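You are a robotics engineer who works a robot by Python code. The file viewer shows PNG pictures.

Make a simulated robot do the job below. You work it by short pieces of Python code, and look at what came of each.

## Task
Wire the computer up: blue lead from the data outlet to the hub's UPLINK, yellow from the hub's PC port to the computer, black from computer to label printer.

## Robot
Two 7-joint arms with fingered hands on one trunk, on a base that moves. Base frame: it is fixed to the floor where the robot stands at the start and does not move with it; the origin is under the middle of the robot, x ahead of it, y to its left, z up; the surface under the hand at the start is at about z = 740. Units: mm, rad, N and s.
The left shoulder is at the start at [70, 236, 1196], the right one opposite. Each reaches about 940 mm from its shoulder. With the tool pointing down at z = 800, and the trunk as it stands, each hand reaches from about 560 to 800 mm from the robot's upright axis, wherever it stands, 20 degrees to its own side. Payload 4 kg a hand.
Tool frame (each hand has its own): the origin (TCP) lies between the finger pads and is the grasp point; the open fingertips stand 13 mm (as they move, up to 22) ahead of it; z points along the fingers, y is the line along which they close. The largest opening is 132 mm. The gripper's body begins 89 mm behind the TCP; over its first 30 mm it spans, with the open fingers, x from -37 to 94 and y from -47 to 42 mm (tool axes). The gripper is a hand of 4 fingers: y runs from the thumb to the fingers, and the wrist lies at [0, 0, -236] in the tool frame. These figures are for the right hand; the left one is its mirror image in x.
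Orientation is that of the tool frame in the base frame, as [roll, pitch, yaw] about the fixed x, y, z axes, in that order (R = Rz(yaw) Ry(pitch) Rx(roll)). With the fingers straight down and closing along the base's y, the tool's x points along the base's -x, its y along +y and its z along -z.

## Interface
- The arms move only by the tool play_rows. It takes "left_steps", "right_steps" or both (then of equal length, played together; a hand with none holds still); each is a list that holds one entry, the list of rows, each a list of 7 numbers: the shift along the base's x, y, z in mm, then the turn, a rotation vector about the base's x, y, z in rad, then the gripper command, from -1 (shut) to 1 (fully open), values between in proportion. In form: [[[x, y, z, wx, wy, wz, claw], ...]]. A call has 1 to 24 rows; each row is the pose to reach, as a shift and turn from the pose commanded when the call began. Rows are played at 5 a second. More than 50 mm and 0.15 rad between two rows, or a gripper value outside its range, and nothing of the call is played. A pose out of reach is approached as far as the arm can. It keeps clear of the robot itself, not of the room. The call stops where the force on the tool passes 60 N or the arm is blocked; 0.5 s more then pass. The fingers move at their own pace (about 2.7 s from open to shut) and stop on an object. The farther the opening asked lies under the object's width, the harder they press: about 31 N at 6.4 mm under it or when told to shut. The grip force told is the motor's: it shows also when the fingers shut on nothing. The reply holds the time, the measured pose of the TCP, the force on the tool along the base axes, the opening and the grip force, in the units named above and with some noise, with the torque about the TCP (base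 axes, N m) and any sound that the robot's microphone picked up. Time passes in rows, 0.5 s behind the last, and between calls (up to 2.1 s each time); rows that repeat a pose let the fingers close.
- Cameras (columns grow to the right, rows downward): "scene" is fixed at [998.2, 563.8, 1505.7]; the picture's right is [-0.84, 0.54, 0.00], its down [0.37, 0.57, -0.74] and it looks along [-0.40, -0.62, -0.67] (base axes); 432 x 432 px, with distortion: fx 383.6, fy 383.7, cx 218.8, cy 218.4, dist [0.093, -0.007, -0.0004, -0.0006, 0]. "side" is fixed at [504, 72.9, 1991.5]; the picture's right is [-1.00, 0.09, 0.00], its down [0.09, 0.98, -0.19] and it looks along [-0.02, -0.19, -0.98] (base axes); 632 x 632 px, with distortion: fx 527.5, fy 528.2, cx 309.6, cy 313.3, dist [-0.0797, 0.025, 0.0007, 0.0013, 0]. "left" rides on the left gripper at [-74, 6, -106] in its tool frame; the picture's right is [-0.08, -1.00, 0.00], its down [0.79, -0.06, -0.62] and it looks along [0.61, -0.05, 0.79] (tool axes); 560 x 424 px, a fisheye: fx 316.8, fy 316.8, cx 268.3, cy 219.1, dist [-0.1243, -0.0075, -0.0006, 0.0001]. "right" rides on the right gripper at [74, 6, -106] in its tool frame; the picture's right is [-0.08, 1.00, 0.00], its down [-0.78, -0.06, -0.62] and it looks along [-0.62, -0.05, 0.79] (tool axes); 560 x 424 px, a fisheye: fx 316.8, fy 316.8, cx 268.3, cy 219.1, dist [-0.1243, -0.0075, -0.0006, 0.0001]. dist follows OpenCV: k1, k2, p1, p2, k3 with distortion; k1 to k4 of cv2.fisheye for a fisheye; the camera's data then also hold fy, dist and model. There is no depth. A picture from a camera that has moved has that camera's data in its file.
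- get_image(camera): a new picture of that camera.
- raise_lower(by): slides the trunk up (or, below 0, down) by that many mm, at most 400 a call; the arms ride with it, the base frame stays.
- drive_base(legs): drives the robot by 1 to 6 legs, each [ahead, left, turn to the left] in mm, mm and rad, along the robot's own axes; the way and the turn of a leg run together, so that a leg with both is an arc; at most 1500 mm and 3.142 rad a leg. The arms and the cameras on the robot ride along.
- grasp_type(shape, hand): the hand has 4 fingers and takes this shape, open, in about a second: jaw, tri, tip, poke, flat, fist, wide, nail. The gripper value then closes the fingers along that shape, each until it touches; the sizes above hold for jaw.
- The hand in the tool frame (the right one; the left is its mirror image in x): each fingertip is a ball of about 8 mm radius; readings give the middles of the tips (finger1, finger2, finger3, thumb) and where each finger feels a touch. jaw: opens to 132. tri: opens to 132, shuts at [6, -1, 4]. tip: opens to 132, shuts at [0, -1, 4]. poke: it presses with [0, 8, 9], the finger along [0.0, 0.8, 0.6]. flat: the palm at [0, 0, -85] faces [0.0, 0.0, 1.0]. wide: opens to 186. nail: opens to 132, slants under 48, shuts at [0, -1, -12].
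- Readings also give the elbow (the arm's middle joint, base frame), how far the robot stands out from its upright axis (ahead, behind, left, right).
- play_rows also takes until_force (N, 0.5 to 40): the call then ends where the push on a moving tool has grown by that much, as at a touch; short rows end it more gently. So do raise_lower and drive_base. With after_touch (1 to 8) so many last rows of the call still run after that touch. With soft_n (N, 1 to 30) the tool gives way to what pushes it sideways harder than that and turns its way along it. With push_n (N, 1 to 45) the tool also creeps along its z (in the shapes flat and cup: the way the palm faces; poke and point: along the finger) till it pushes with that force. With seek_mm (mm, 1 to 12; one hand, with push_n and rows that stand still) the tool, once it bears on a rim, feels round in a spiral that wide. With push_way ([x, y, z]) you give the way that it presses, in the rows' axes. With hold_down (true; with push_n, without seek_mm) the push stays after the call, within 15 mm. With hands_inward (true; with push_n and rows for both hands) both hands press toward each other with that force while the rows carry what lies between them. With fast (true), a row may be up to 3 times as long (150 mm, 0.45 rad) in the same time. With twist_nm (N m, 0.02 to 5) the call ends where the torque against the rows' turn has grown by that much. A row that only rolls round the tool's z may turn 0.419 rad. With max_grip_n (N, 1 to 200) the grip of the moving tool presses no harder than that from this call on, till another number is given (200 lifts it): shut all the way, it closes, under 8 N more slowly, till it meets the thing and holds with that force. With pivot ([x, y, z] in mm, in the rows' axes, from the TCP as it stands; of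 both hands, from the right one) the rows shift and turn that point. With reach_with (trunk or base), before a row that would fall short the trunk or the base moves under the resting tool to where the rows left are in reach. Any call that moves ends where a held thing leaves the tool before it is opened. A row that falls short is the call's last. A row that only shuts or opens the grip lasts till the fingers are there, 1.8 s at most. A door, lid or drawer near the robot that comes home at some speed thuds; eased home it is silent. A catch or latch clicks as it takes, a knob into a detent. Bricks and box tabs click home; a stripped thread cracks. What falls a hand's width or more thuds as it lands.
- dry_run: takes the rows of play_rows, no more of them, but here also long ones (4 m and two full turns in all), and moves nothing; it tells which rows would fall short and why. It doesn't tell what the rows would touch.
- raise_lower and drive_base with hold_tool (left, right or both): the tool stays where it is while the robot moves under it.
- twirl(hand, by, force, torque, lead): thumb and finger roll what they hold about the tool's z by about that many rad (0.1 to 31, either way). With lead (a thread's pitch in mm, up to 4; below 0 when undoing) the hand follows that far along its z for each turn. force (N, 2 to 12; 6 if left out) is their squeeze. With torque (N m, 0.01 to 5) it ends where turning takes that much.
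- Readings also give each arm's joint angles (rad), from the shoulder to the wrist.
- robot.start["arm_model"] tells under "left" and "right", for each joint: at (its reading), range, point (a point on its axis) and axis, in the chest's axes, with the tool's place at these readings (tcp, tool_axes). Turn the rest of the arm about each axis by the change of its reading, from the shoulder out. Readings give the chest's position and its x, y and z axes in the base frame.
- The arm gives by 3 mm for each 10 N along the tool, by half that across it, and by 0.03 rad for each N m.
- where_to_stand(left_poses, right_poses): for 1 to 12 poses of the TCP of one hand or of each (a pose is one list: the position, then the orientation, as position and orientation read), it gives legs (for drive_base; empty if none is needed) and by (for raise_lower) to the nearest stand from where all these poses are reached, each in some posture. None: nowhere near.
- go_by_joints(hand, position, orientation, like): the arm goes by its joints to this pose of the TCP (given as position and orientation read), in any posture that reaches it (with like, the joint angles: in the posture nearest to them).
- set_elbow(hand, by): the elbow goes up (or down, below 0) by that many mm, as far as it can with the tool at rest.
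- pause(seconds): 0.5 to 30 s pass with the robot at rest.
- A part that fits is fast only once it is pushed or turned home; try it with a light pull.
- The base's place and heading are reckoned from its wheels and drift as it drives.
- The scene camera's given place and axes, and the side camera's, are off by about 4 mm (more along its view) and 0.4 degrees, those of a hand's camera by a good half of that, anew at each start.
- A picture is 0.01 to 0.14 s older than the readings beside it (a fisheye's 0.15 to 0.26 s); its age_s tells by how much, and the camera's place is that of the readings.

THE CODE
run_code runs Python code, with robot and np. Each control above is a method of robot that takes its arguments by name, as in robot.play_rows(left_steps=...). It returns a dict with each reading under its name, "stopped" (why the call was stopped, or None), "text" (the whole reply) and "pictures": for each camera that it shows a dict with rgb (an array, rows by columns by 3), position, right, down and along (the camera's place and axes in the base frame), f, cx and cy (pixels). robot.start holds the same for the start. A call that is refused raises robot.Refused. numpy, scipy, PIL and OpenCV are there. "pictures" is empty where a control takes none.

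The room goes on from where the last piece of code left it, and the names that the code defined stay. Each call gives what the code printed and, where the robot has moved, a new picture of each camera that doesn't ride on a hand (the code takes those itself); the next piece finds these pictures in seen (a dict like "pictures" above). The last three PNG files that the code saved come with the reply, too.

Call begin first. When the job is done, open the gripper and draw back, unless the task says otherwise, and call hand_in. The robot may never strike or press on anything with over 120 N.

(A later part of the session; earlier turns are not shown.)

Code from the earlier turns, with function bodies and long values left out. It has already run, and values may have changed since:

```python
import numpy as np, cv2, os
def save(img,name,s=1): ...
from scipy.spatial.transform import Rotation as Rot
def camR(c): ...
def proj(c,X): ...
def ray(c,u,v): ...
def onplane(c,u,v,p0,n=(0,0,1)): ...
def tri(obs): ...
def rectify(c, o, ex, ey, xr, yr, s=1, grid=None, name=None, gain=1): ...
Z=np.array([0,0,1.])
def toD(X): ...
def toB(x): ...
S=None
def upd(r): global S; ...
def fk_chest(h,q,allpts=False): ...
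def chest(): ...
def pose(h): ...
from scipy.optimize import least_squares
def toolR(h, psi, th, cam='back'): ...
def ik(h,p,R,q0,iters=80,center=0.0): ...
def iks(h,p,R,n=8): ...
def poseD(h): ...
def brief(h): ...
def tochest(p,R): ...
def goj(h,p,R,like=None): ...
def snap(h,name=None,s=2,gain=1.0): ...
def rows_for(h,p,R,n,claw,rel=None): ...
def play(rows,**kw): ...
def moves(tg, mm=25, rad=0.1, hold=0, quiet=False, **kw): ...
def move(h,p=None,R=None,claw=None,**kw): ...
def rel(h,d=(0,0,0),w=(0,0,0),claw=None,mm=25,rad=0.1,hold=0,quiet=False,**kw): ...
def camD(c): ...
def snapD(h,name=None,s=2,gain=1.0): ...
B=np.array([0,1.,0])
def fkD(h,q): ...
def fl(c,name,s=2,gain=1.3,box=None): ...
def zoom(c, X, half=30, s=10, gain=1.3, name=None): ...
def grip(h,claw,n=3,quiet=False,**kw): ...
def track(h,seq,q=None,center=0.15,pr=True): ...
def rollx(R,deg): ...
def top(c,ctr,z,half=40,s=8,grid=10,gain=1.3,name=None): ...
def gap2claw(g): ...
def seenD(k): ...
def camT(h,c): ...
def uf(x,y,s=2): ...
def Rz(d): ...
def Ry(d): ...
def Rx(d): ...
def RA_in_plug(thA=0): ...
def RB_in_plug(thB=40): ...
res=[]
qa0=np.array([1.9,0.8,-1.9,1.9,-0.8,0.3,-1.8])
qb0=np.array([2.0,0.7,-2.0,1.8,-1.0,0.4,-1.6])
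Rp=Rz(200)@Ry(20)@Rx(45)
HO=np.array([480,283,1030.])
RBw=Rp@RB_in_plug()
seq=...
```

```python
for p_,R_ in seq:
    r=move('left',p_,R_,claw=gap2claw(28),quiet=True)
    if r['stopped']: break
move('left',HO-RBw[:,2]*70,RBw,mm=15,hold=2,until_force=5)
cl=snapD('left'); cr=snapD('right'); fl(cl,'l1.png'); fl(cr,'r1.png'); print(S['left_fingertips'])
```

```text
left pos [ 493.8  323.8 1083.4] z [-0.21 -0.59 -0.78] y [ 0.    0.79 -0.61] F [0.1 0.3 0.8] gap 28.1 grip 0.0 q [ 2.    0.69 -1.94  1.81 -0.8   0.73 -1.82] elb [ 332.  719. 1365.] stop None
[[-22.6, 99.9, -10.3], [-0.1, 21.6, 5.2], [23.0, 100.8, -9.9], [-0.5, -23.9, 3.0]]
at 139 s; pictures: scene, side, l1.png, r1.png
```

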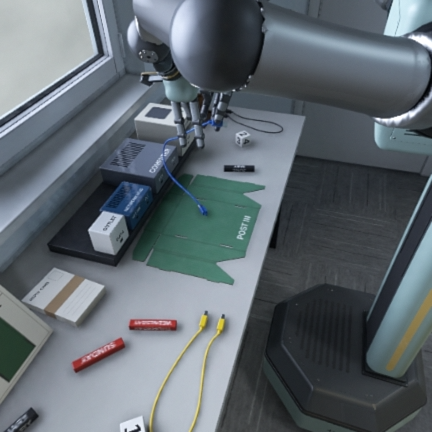

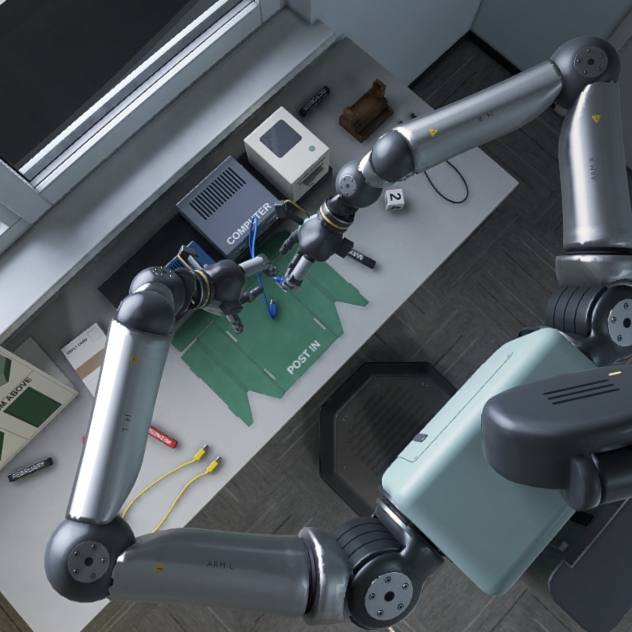

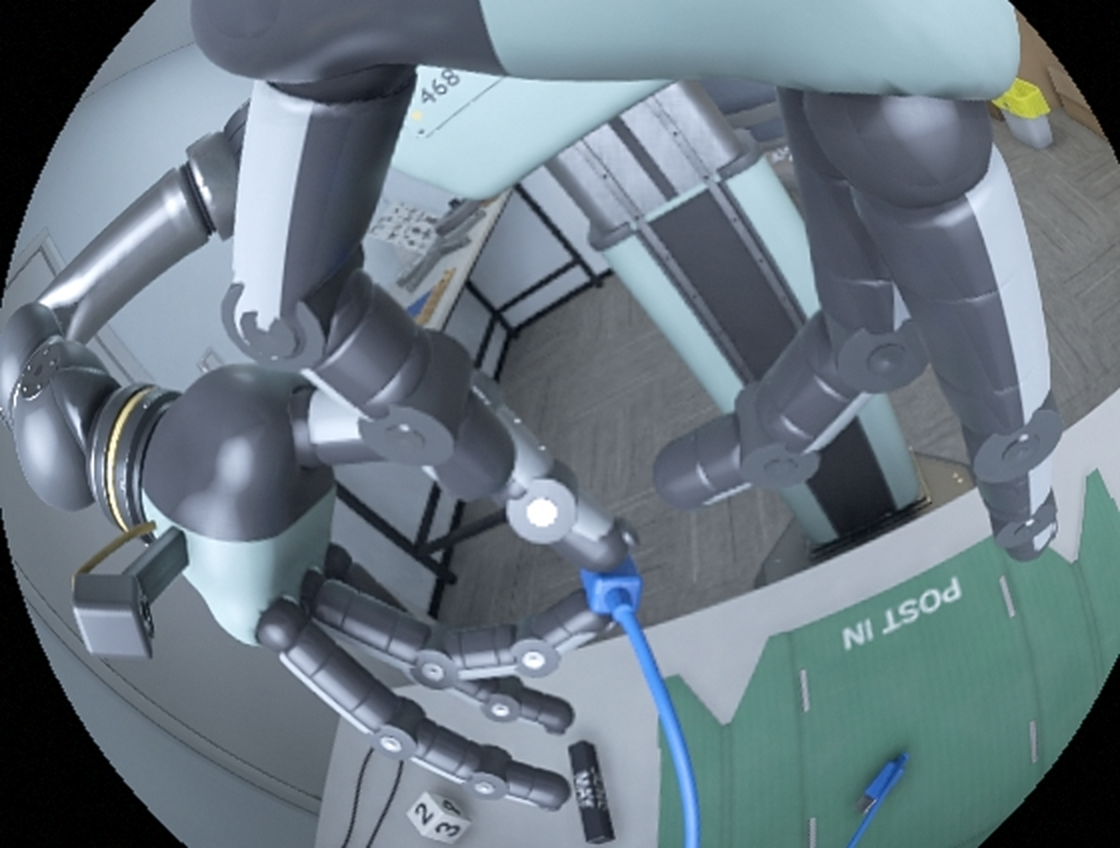

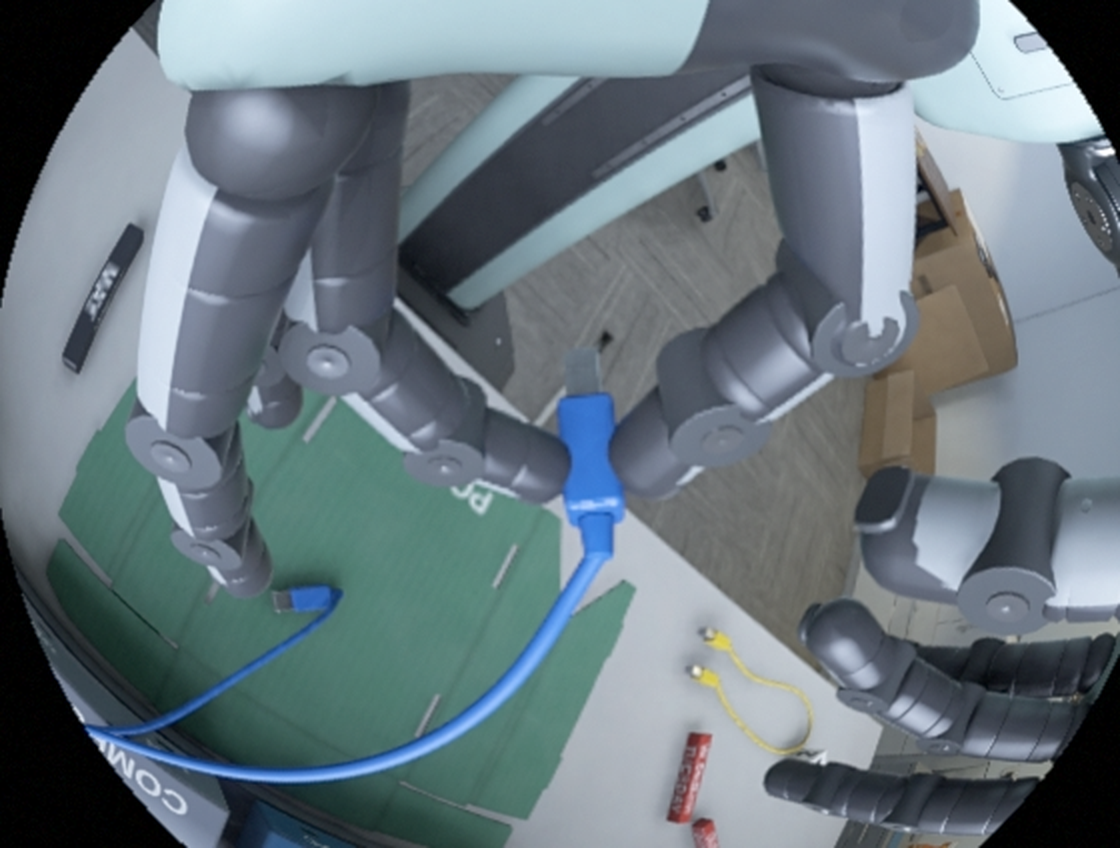

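```python
DIM={'rj':dict(L=26,W=15,T=11,l=13,w=11.7,t=8),'usb':dict(L=26,W=16,T=8,l=12,w=12,t=4.5)}
def box_edges(x0,x1,w,t):
    c=np.array([[x,y,z] for x in (x0,x1) for y in (-w/2,w/2) for z in (-t/2,t/2)])
    return [(c[i],c[j]) for i in range(8) for j in range(i+1,8) if bin(i^j).count('1')==1]
def plug_edges(kind):
    d=DIM[kind]; return box_edges(-d['L'],0,d['W'],d['T'])+box_edges(0,d['l'],d['w'],d['t'])
class View:
    def __init__(s,c,X,half=25,sc=12,gain=1.3,up=None):
        s.c=c; s.X=np.array(X,float); w=s.X-c['position']; s.dist=np.linalg.norm(w); s.w=w/s.dist
        up=c['down'] if up is None else up
        s.ex=np.cross(s.w,up); s.ex/=np.linalg.norm(s.ex); s.ey=np.cross(s.ex,s.w); s.half=half; s.sc=sc
        s.im=np.ascontiguousarray(rectify(c,s.X,s.ex,s.ey,(-half,half),(-half,half),s=sc,gain=gain))
    def px(s,P):
        d=np.asarray(P,float)-s.c['position']; d=d*(s.dist/(d@s.w))[...,None]
        return np.stack([(d@s.ex+s.half)*s.sc,(s.half-d@s.ey)*s.sc],-1)
    def pt(s,x,y): return s.X+(x/s.sc-s.half)*s.ex+(s.half-y/s.sc)*s.ey
    def uv(s,x,y): return (s.c,)+tuple(proj(s.c,s.pt(x,y)))
    def draw(s,edges,p=np.zeros(3),R=np.eye(3),col=(255,60,60)):
        for a,b in edges:
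            u=s.px(p+R@a); v=s.px(p+R@b)
            cv2.line(s.im,tuple((u*16).astype(int)),tuple((v*16).astype(int)),col,1,cv2.LINE_AA,4)
        return s
    def ball(s,P,r=8,col=(255,255,0)):
        u=s.px(P); k=s.dist/((P-s.c['position'])@s.w)
        cv2.circle(s.im,tuple(u.astype(int)),int(r*k*s.sc),col,1,cv2.LINE_AA); return s
def tips(h):
    p,R=poseD(h); return p+np.array(S[h+'_fingertips'])@R.T
pa,Ra=poseD('right')
Rpl=Ra@RA_in_plug().T
ppl=pa+Ra@np.array([-13,-1.2,9])
vs=[View(cr,ppl-Rpl[:,0]*10),View(cl,ppl-Rpl[:,0]*10)]
raw=np.hstack([v.im.copy() for v in vs])
for v in vs:
    v.draw(plug_edges('rj'),ppl,Rpl)
    for t in tips('right')[[1,3]]: v.ball(t)
save(np.vstack([raw,np.hstack([v.im for v in vs])]),'z.png')
```

```text
at 139 s; pictures: z.png
```

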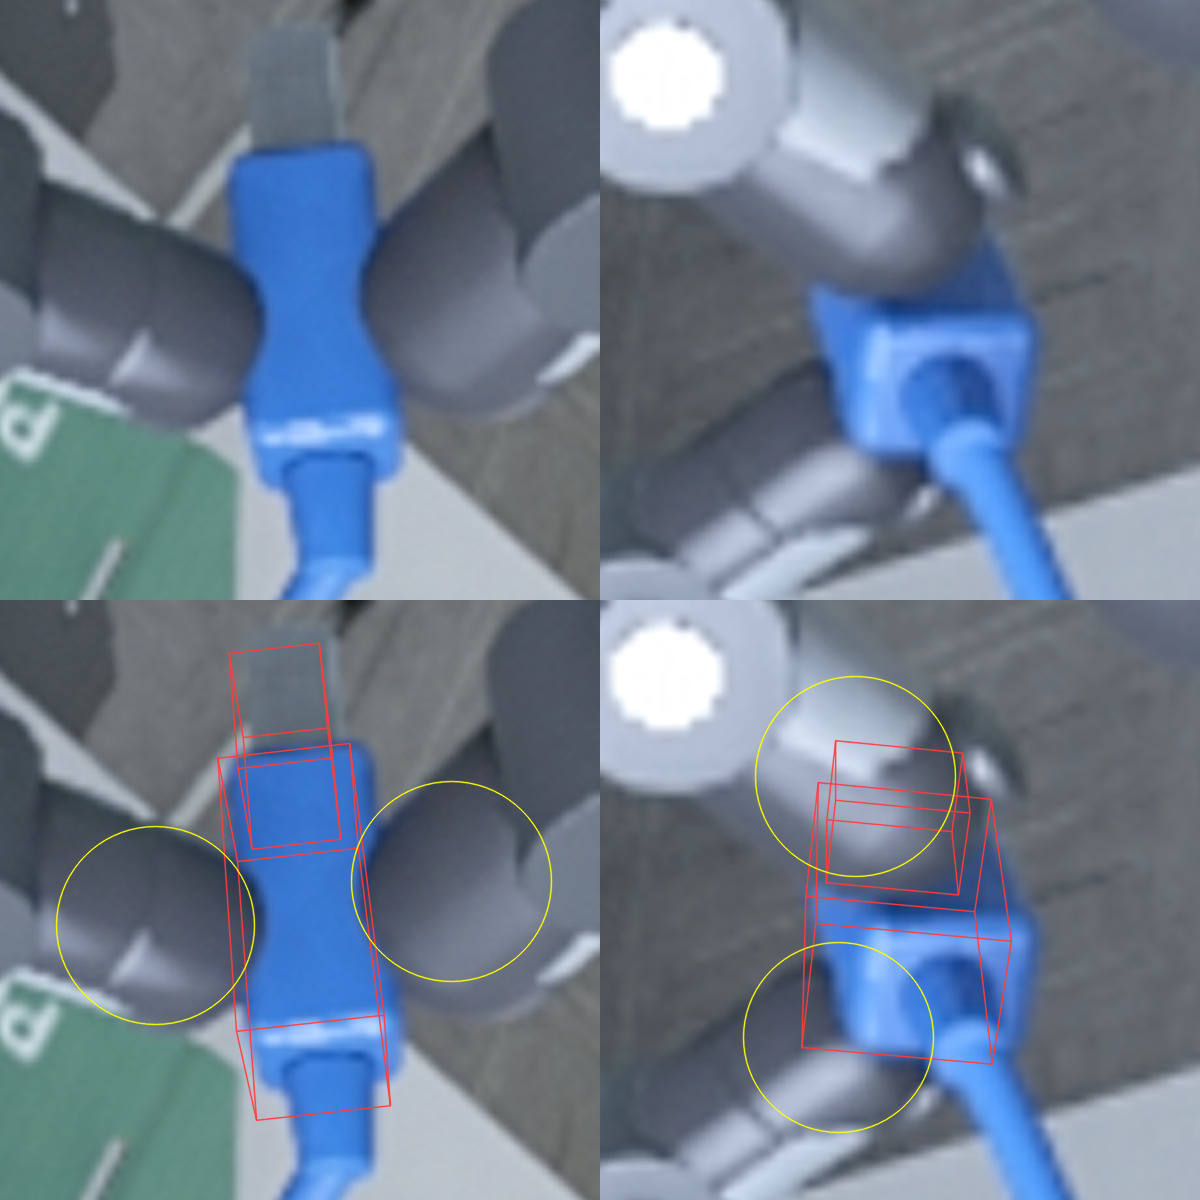

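```python
def fitplug(obs,p0,R0,kind,vs,freedim=False,off=2.0):
    # obs: (view index, (sx,sy,sz,part), px) ; part 'b' body or 'n' nose ; sx 0 front /-1 rear
    d0=DIM[kind]
    def corner(k,dm):
        sx,sy,sz,part=k
        return np.array([sx*dm[0],sy*dm[1]/2,sz*dm[2]/2]) if part=='b' else np.array([sx*d0['l'],sy*d0['w']/2,sz*d0['t']/2])
    dm0=np.array([d0['L'],d0['W'],d0['T']],float)
    def f(x):
        R=R0@Rot.from_rotvec(x[3:6]).as_matrix(); p=p0+x[:3]; dm=dm0+x[6:9]; r=[]
        for i,k,px in obs:
            r+=list(((vs[i].px(p+R@corner(k,dm))-px)/vs[i].sc+x[9+2*i:11+2*i])/0.3)
        return np.r_[r,x[6:9]/(1.5 if freedim else 0.01),x[9:]/off,x[:3]/10,x[3:6]/0.5]
    s=least_squares(f,np.zeros(9+2*len(vs))); x=s.x
    print('dp',R0.T@x[:3],'rot(deg; roll,pitch,yaw)',np.degrees(x[3:6]),'dims',dm0+x[6:9],'offs',x[9:],'rms',np.sqrt(np.mean(s.fun[:2*len(obs)]**2))*0.3)
    return p0+x[:3],R0@Rot.from_rotvec(x[3:6]).as_matrix(),x[9:]
obs=[(0,(0,1,-1,'b'),(229,151)),(0,(0,1,1,'b'),(369,141)),(0,(-1,1,-1,'b'),(243,437)),(0,(-1,1,1,'b'),(403,425)),(0,(-1,-1,-1,'b'),(260,489)),(0,(-1,-1,1,'b'),(402,478)),
(1,(-1,1,1,'b'),(272,312)),(1,(-1,-1,1,'b'),(439,313)),(1,(-1,-1,-1,'b'),(426,456)),(1,(-1,1,-1,'b'),(258,458)),(1,(0,1,-1,'b'),(210,292))]
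p1,R1,of=fitplug(obs,ppl,Rpl,'rj',vs,True)
print('tips in plug frame',(tips('right')[[1,3]]-p1)@R1)
```

```text
dp [ 1.54 -1.2   1.94] rot(deg; roll,pitch,yaw) [-1.04 -1.74  8.58] dims [25.61 13.39 12.4 ] offs [-0.54 -1.14 -1.74  1.01] rms 0.2310490669240956
tips in plug frame [[-14.49   7.58 -13.  ]
 [-13.33   8.17  10.85]]
at 139 s; pictures: none, as the robot has not moved
```

```python
DIM['rj'].update(L=26,W=14,T=12)
BALL=np.array([0,-0.8,4.3])  # pinch middle in tool frame
def tcp_for(pt,R): return np.array(pt,float)-R@BALL
RB=R1@RB_in_plug(40); gp=p1+R1@np.array([-19,0,0])
move('left',tcp_for(gp,RB)-RB[:,2]*25,RB,claw=gap2claw(24),mm=10,hold=2,until_force=3)
def both(p,R,kind,name='z.png',half=35,sc=9):
    cl=snapD('left'); cr=snapD('right')
    vs=[View(cr,p-R[:,0]*10,half,sc),View(cl,p-R[:,0]*10,half,sc)]
    raw=np.hstack([v.im.copy() for v in vs])
    for v in vs:
        v.draw(plug_edges(kind),p,R)
        for t in tips('right')[[1,3]]: v.ball(t)
        for t in tips('left')[[1,3]]: v.ball(t,col=(0,255,0))
    save(np.vstack([raw,np.hstack([v.im for v in vs])]),name)
    return vs
vs=both(p1,R1,'rj')
```

```text
left pos [ 488.9  314.8 1046.1] z [-0.24 -0.65 -0.72] y [-0.14  0.76 -0.64] F [-0.5  0.  -0.6] gap 25.3 grip 0.2 q [ 1.87  0.71 -1.92  1.81 -0.74  0.7  -1.74] elb [ 338.  727. 1332.] stop None
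at 141 s; pictures: scene, side, z.png
```

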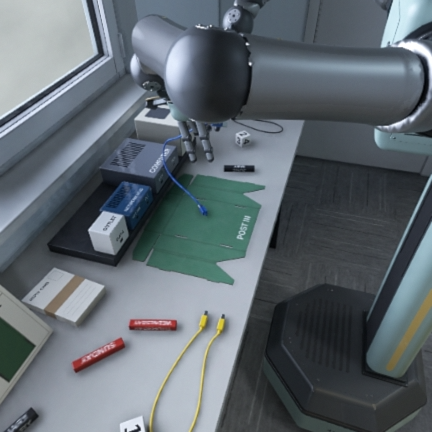

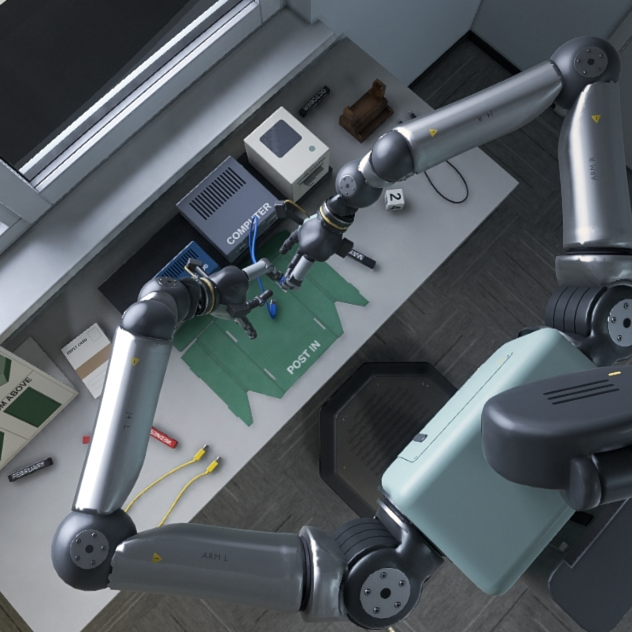

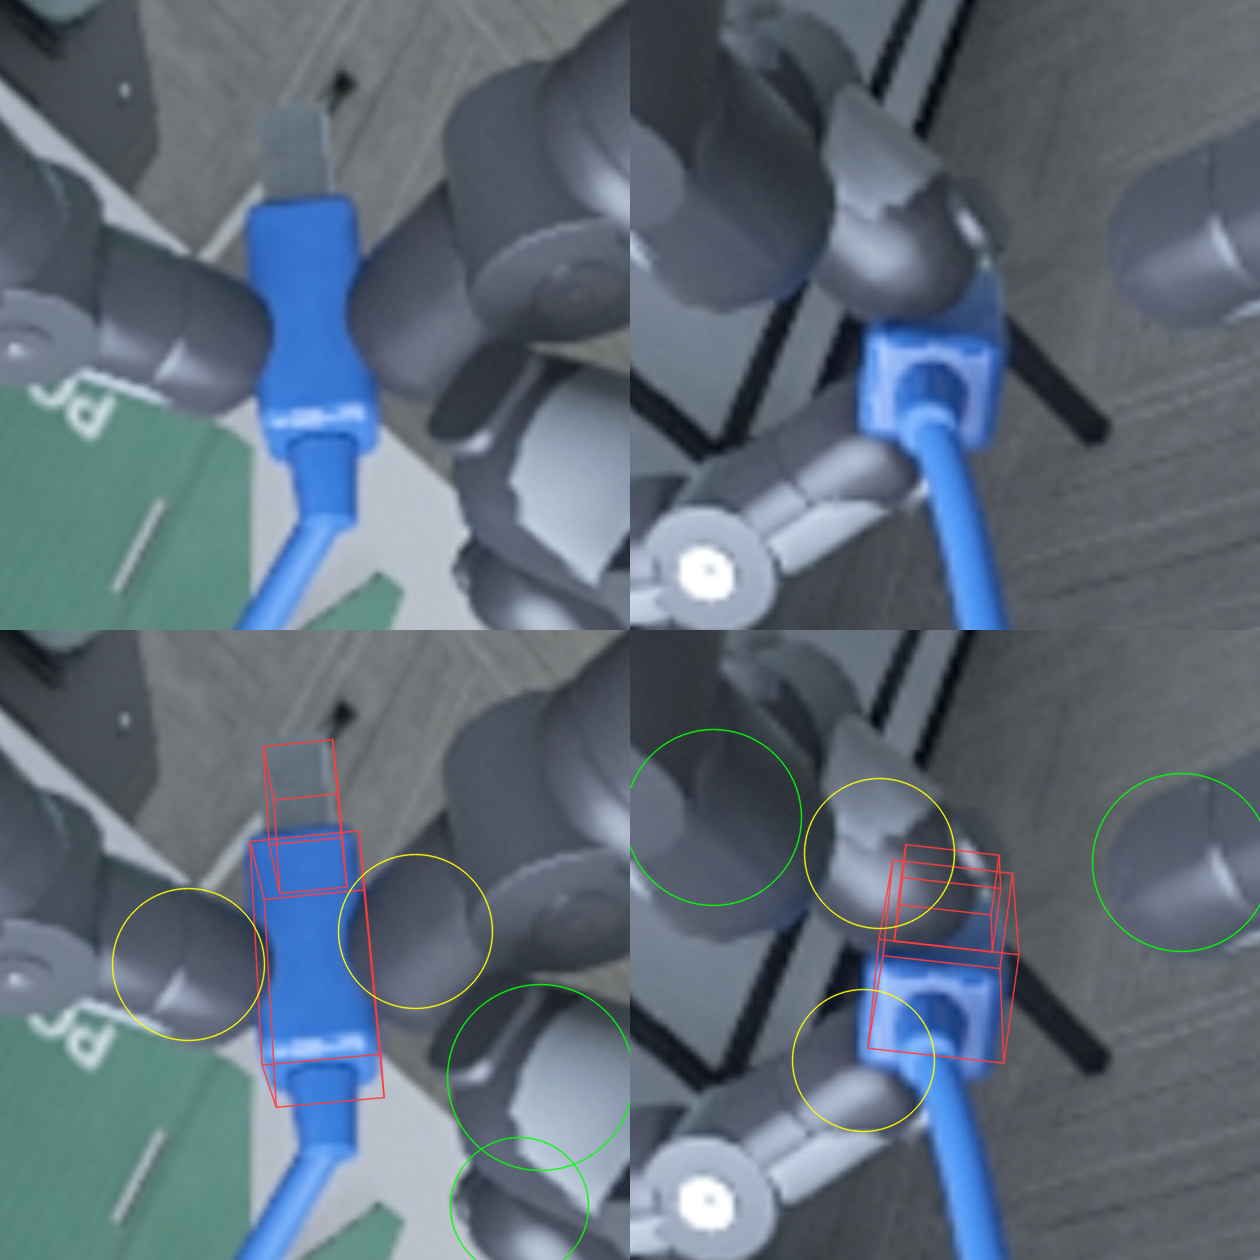

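```python
CAMOFF={'left':np.zeros(3),'right':np.zeros(3)}
for h,v,(dx,dy) in [('right',vs[0],(-0.9,1.0)),('left',vs[1],(-2.3,1.5))]:
    CAMOFF[h]=poseD(h)[1].T@(dx*v.ex+dy*v.ey)
print(CAMOFF)
def snapD(h,name=None,s=2,gain=1.0):
    c=camD(snap(h,name,s,gain)); c['position']=c['position']+poseD(h)[1]@CAMOFF[h]; return c
obs=[(0,(0,1,-1,'b'),(247,204)),(0,(0,1,1,'b'),(354,195)),(0,(-1,1,-1,'b'),(258,420)),(0,(-1,1,1,'b'),(379,411)),(0,(-1,-1,-1,'b'),(271,460)),(0,(-1,-1,1,'b'),(378,451)),
(1,(-1,1,1,'b'),(235,328)),(1,(-1,-1,1,'b'),(375,336)),(1,(-1,-1,-1,'b'),(363,452)),(1,(-1,1,-1,'b'),(227,442)),(1,(0,-1,1,'b'),(372,268))]
import copy
vv=[]
for h,v in zip(['right','left'],vs):
    w=copy.copy(v); w.c=dict(v.c); dlt=poseD(h)[1]@CAMOFF[h]; w.c['position']=v.c['position']+dlt; w.X=v.X+dlt; vv.append(w)
p1,R1,of=fitplug(obs,p1,R1,'rj',vv,True,off=0.7)
print('tips in plug frame',(tips('right')[[1,3]]-p1)@R1)
RB=R1@RB_in_plug(40); gp=p1+R1@np.array([-20,0,0])
move('left',tcp_for(gp,RB)-RB[:,2]*12,RB,mm=5,hold=1,until_force=2.5)
if not S['stopped']: move('left',tcp_for(gp,RB),RB,mm=4,hold=2,until_force=2.5)
print({k:S[k] for k in S if 'touch' in k})
vs=both(p1,R1,'rj')
```

```text
{'left': array([ 1.1 , -2.4 , -0.76]), 'right': array([-0.9 ,  0.83, -0.55])}
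dp [-0.47  3.64 -1.02] rot(deg; roll,pitch,yaw) [-0.27  0.28  0.72] dims [24.3  14.06 12.08] offs [-0.05 -0.41 -0.06  0.51] rms 0.2873193078655535
tips in plug frame [[-13.9    4.18 -12.04]
 [-12.88   4.63  11.83]]
left pos [ 487.4  303.7 1038.8] z [-0.24 -0.65 -0.72] y [-0.15  0.76 -0.64] F [-0.2 -0.2 -0.5] gap 25.3 grip 0.1 q [ 1.85  0.69 -1.92  1.8  -0.72  0.68 -1.71] elb [ 345.  717. 1324.] stop None
left pos [ 484.3  294.7 1030.3] z [-0.24 -0.65 -0.72] y [-0.15  0.76 -0.64] F [ 0.6 -0.  -0.2] gap 25.3 grip 0.1 q [ 1.83  0.67 -1.91  1.8  -0.71  0.65 -1.71] elb [ 350.  715. 1318.] stop None
{'right_touch': [None, [-0.1, 6.1, 5.1], None, [0.5, -7.2, 3.0]]}
at 144 s; pictures: scene, side, z.png
```

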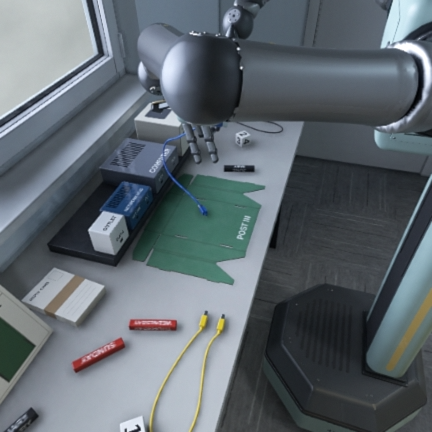

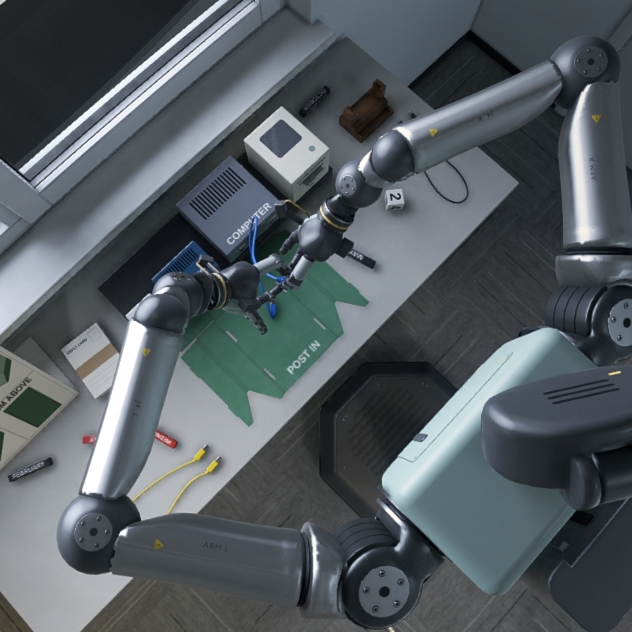

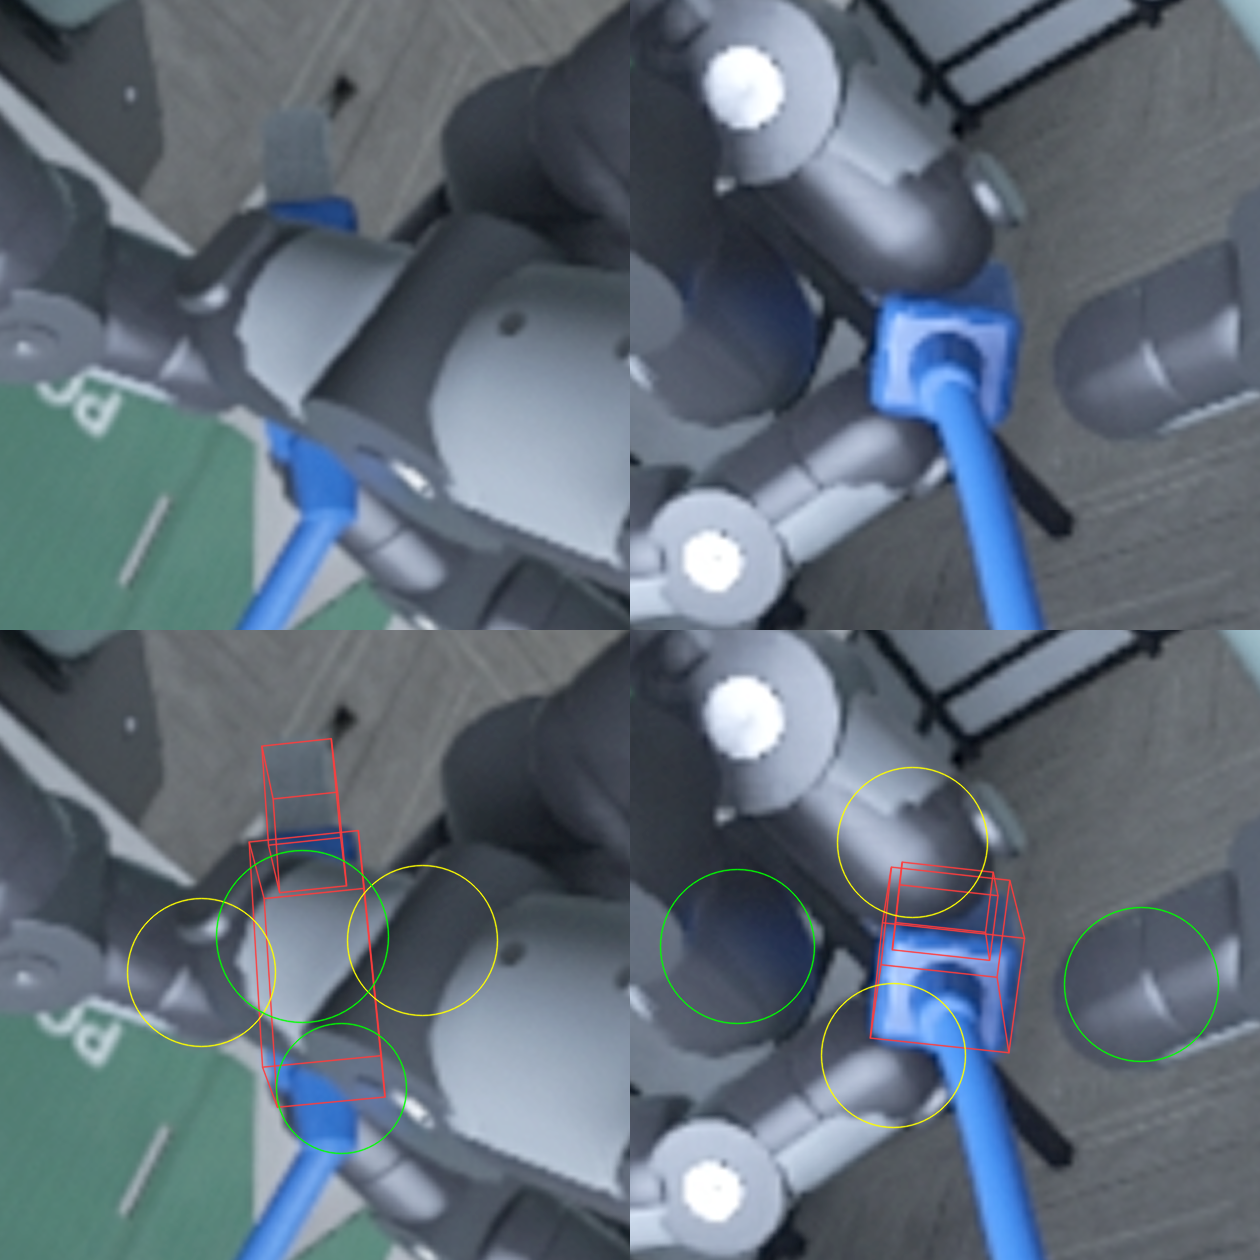

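```python
rel('left',R1@np.array([1.2,0,0.3]),quiet=True)
grip('left',gap2claw(6),n=4,max_grip_n=30); brief('left'); brief('right')
if S['left_finger_gap']>9:
    grip('right',gap2claw(24),n=3)
    rel('right',R1@np.array([18,8,0]),mm=8,quiet=True)
    rel('right',R1@np.array([0,50,0]),mm=12,hold=2)
    print(S['left_fingertips'],S['left_finger_gap'],S['left_grasp_force'],S.get('left_touch'))
vs=both(p1,R1,'rj')
```

```text
left claw -0.9090909090909091 gap 12.1 grip 20.2 [[-22.7, 80.3, 3.8], [0.5, 12.9, 3.6], [22.8, 81.0, 2.7], [-0.5, -13.4, 2.6]] {'left_touch': [None, [0.6, 7.0, 4.1], None, [0.0, -7.9, 3.1]], 'right_touch': [None, [-0.1, 6.3, 4.2], None, [-0.3, -6.5, 3.4]]} None
left pos [ 484.1  295.4 1030.2] z [-0.24 -0.65 -0.72] y [-0.15  0.76 -0.64] F [-1.3 -0.1  0.2] gap 12.1 grip 20.2 q [ 1.83  0.68 -1.91  1.81 -0.71  0.65 -1.71] elb [ 350.  715. 1318.] stop None
right pos [ 479.1  281.7 1031.8] z [ 0.02  0.7  -0.71] y [ 0.47 -0.64 -0.61] F [-0.1 -0.1  1.3] gap 8.5 grip 14.0 q [ 1.95  0.77 -2.07  2.08 -0.46  0.28 -2.19] elb [ 324. -174. 1344.] stop None
right claw -0.6363636363636364 gap 24.4 grip 0.0 [[22.7, 99.9, -10.4], [-0.5, 20.4, 4.2], [-22.0, 101.0, -11.1], [-0.1, -22.2, 4.0]] {'left_touch': [None, [-0.4, 6.8, 4.0], None, [-0.2, -5.5, 2.4]]} None
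right pos [ 473.7  233.8 1067.7] z [ 0.02  0.7  -0.71] y [ 0.47 -0.64 -0.61] F [ 0.3 -0.3  0.2] gap 24.4 grip 0.0 q [ 2.05  0.92 -2.06  2.13 -0.55  0.39 -2.22] elb [ 285. -210. 1350.] stop None
[[-23.2, 77.6, 4.4], [0.5, 12.9, 3.6], [23.3, 77.8, 3.9], [-0.4, -13.3, 2.4]] 12.1 22.9 [None, [-0.5, 7.6, 4.0], None, [0.3, -7.4, 3.0]]
at 151 s; pictures: scene, side, z.png
```

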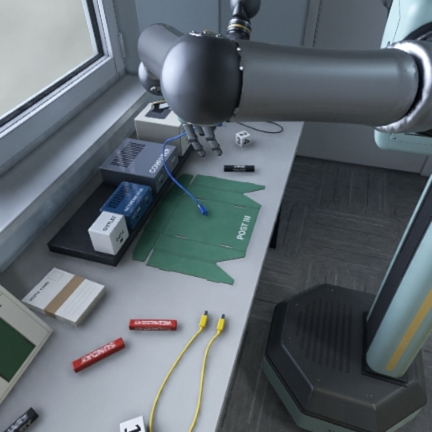

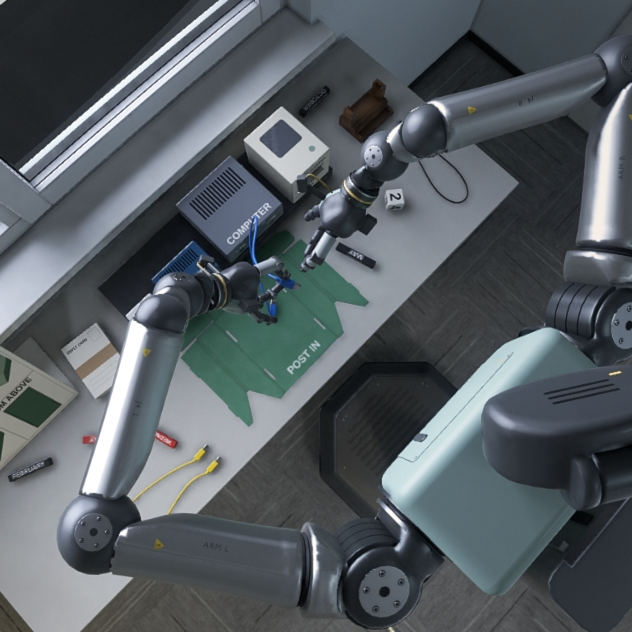

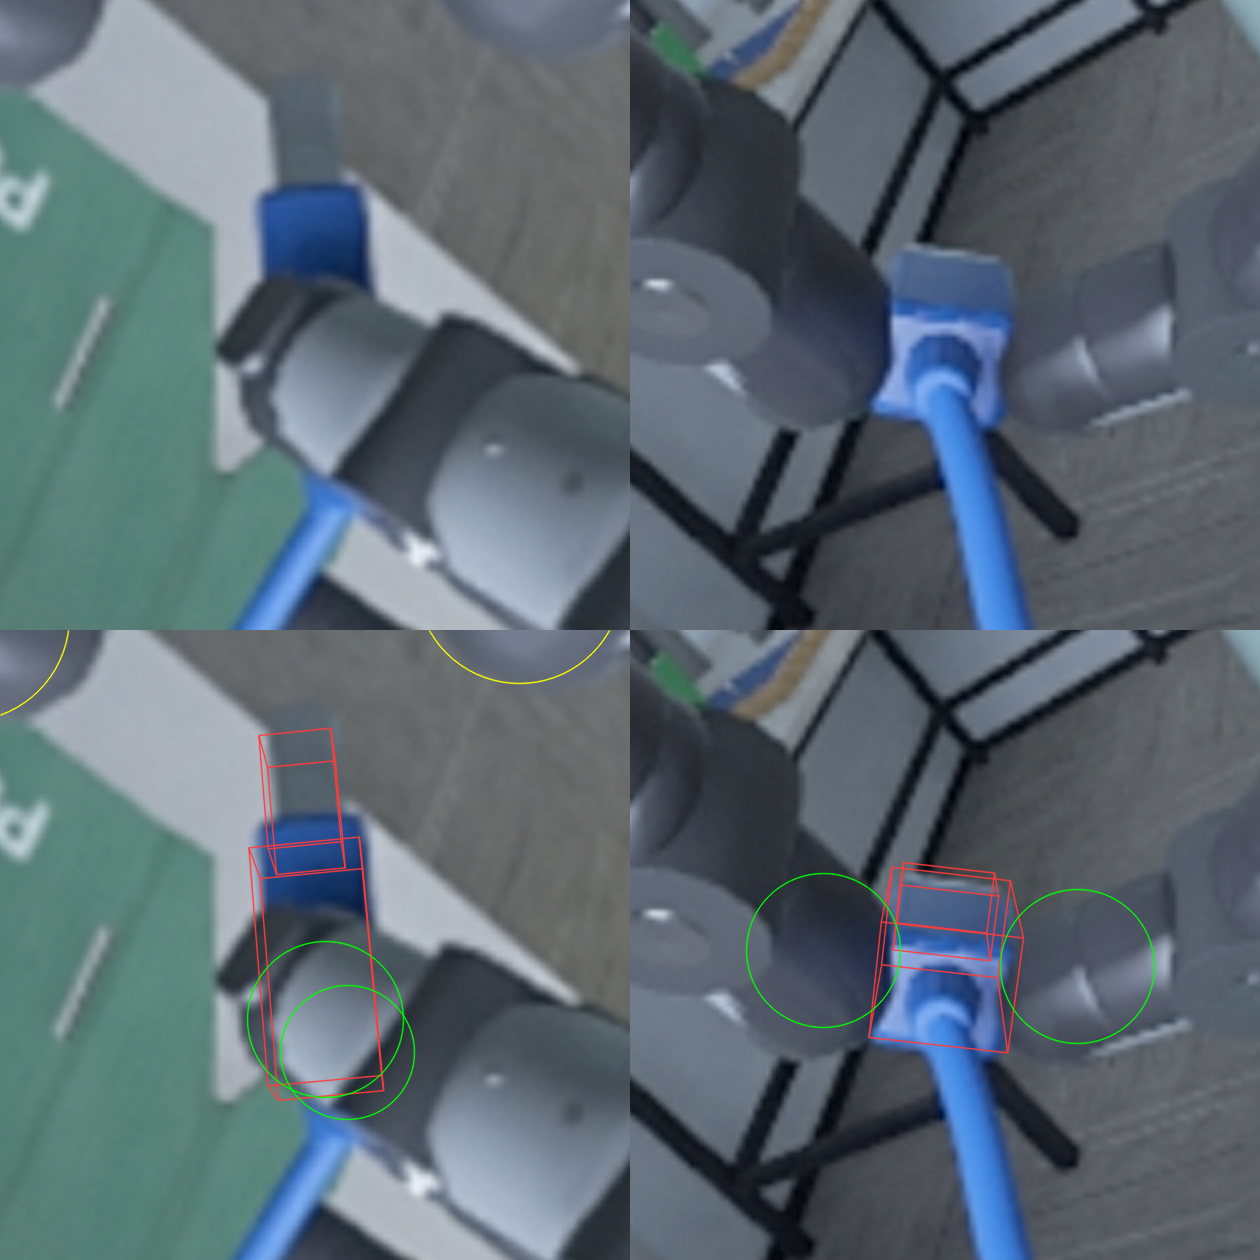

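```python
def inhand(h,p,R):
    ph,Rh=poseD(h); return Rh.T@(p-ph),Rh.T@R
def plugpose(h,G):
    ph,Rh=poseD(h); return ph+Rh@G[0],Rh@G[1]
def tool_for(p,R,G):
    Rh=R@G[1].T; return np.array(p,float)-Rh@G[0],Rh
G=inhand('left',p1+R1@np.array([2,0,0]),R1)
move('right',[480,60,1080],None,quiet=True)
for p_,R_ in [([490,370,1020],Rz(-120)@Ry(10)@Rx(20)),([510,420,990],Rz(-80)@Ry(5)@Rx(5)),([550,470,930],Rz(-40)),([590,520,860],Rz(0))]:
    r=move('left',*tool_for(p_,R_,G),mm=20,quiet=True)
    if r['stopped']: break
brief('left')
cl=snapD('left'); fl(cl,'l1.png')
```

```text
left pos [564.3 519.3 863.2] z [ 0.65 -0.08 -0.76] y [-0.05 -1.    0.06] F [ 0.4  0.2 -0.1] gap 12.2 grip 23.0 q [ 1.43  1.05 -1.93  2.1  -0.56 -0.78  0.64] elb [ 261.  807. 1214.] stop None
at 162 s; pictures: scene, side, l1.png
```

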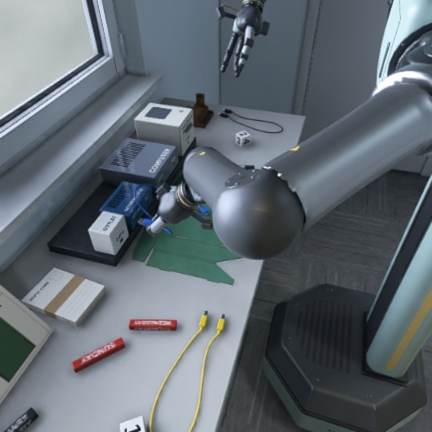

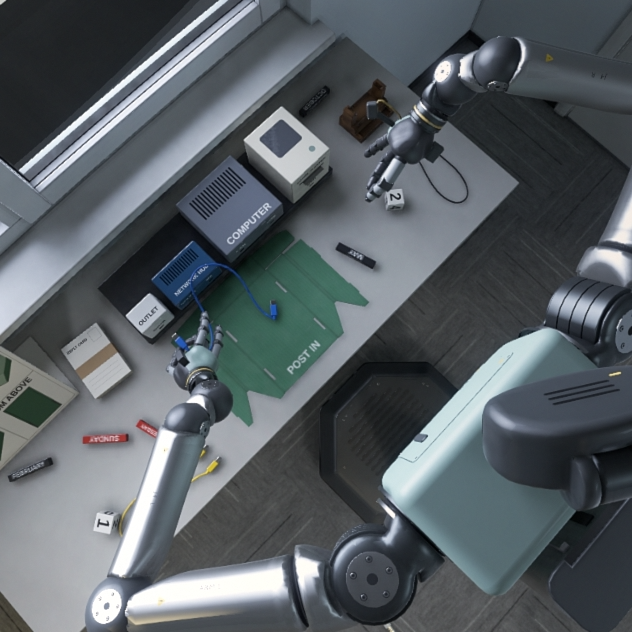

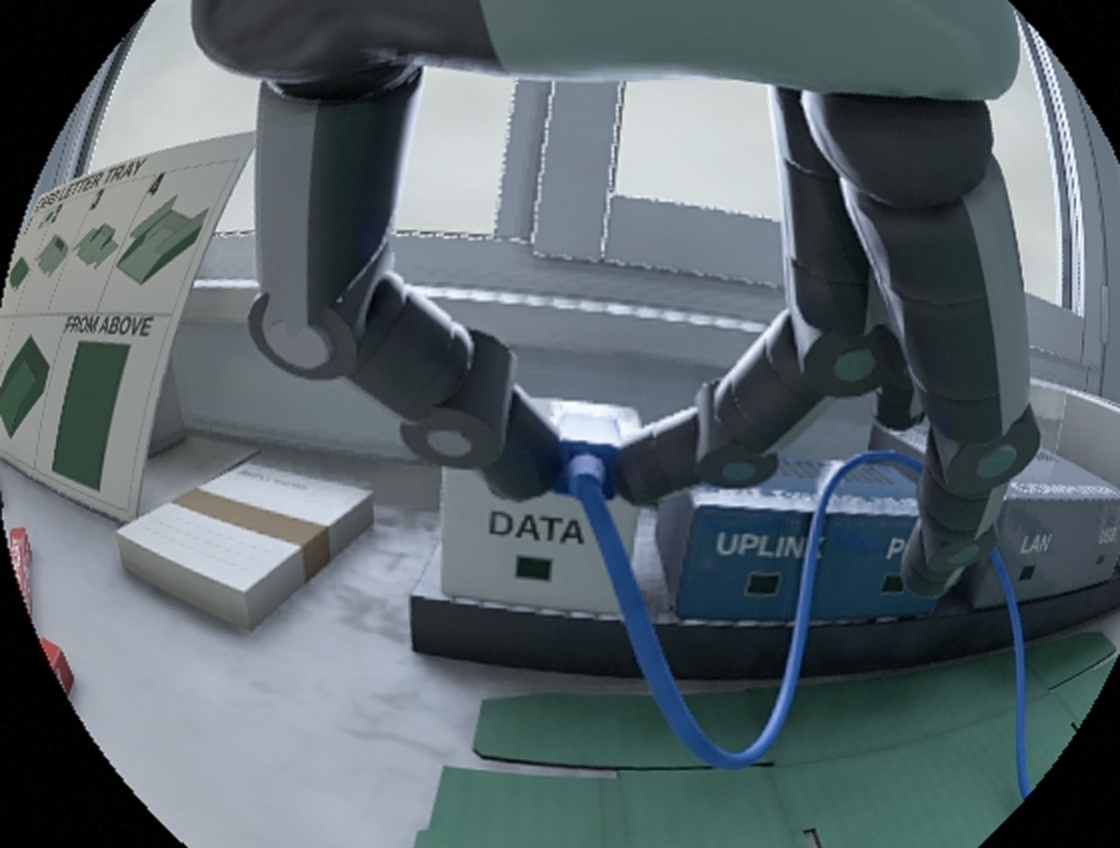

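```python
move('left',*tool_for([500,620,850],Rz(0),G),mm=15)
move('left',*tool_for([490,620,800],Rz(0),G),mm=15)
cl=snapD('left'); fl(cl,'l1.png')
```

```text
left pos [477.3 622.9 854.7] z [ 0.65 -0.08 -0.76] y [-0.05 -1.    0.06] F [ 0.3  0.2 -0.5] gap 12.2 grip 22.9 q [ 1.33  1.49 -2.    2.26 -0.24 -0.66  0.2 ] elb [ 117.  862. 1229.] stop None
left pos [465.8 617.  804.9] z [ 0.64 -0.08 -0.77] y [-0.05 -1.    0.06] F [ 0.2  0.6 -0.1] gap 12.2 grip 22.9 q [ 1.26  1.4  -2.12  2.17 -0.01 -0.66  0.09] elb [ 142.  855. 1216.] stop None
at 166 s; pictures: scene, side, l1.png
```

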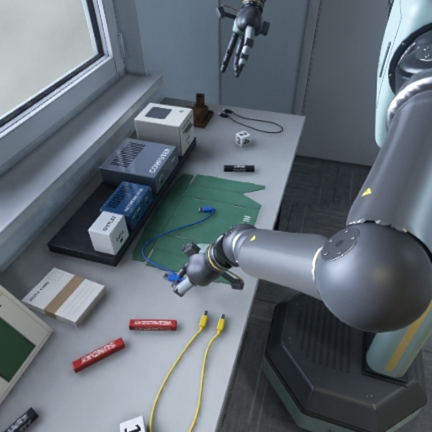

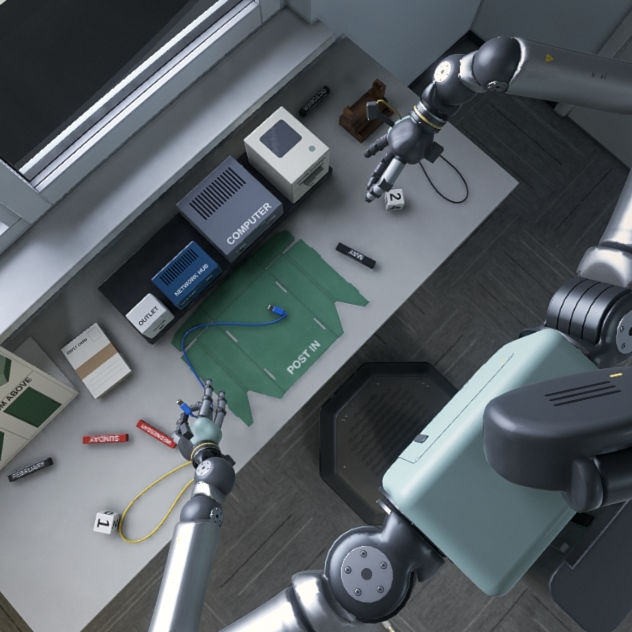

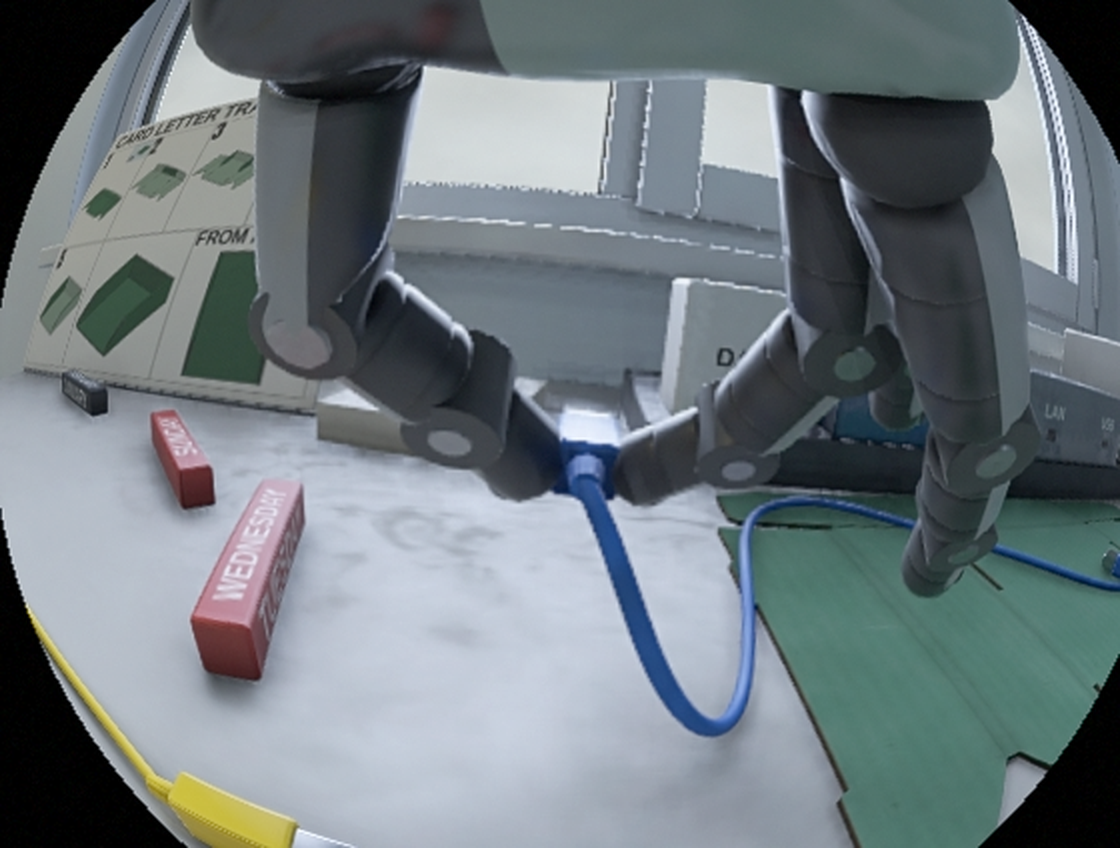

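```python
cs=[]
for p_ in [[600,580,830],[610,480,830],[630,531,810]]:
    move('left',*tool_for(p_,Rz(0),G),mm=15,hold=2,quiet=True); cs.append(snapD('left'))
def face(c,b,z=786,a=662,half=(16,12),s=12,gain=1.5):
    return rectify(c,[a,0,0],-B,Z,(-b-half[0],-b+half[0]),(z-half[1],z+half[1]),s=s,grid=5,gain=gain)
save(np.vstack([np.hstack([face(c,b) for c in cs]) for b in [531,443,373]]),'z.png')
fl(cs[-1],'l1.png')
```

```text
at 171 s; pictures: scene, side, z.png, l1.png
```

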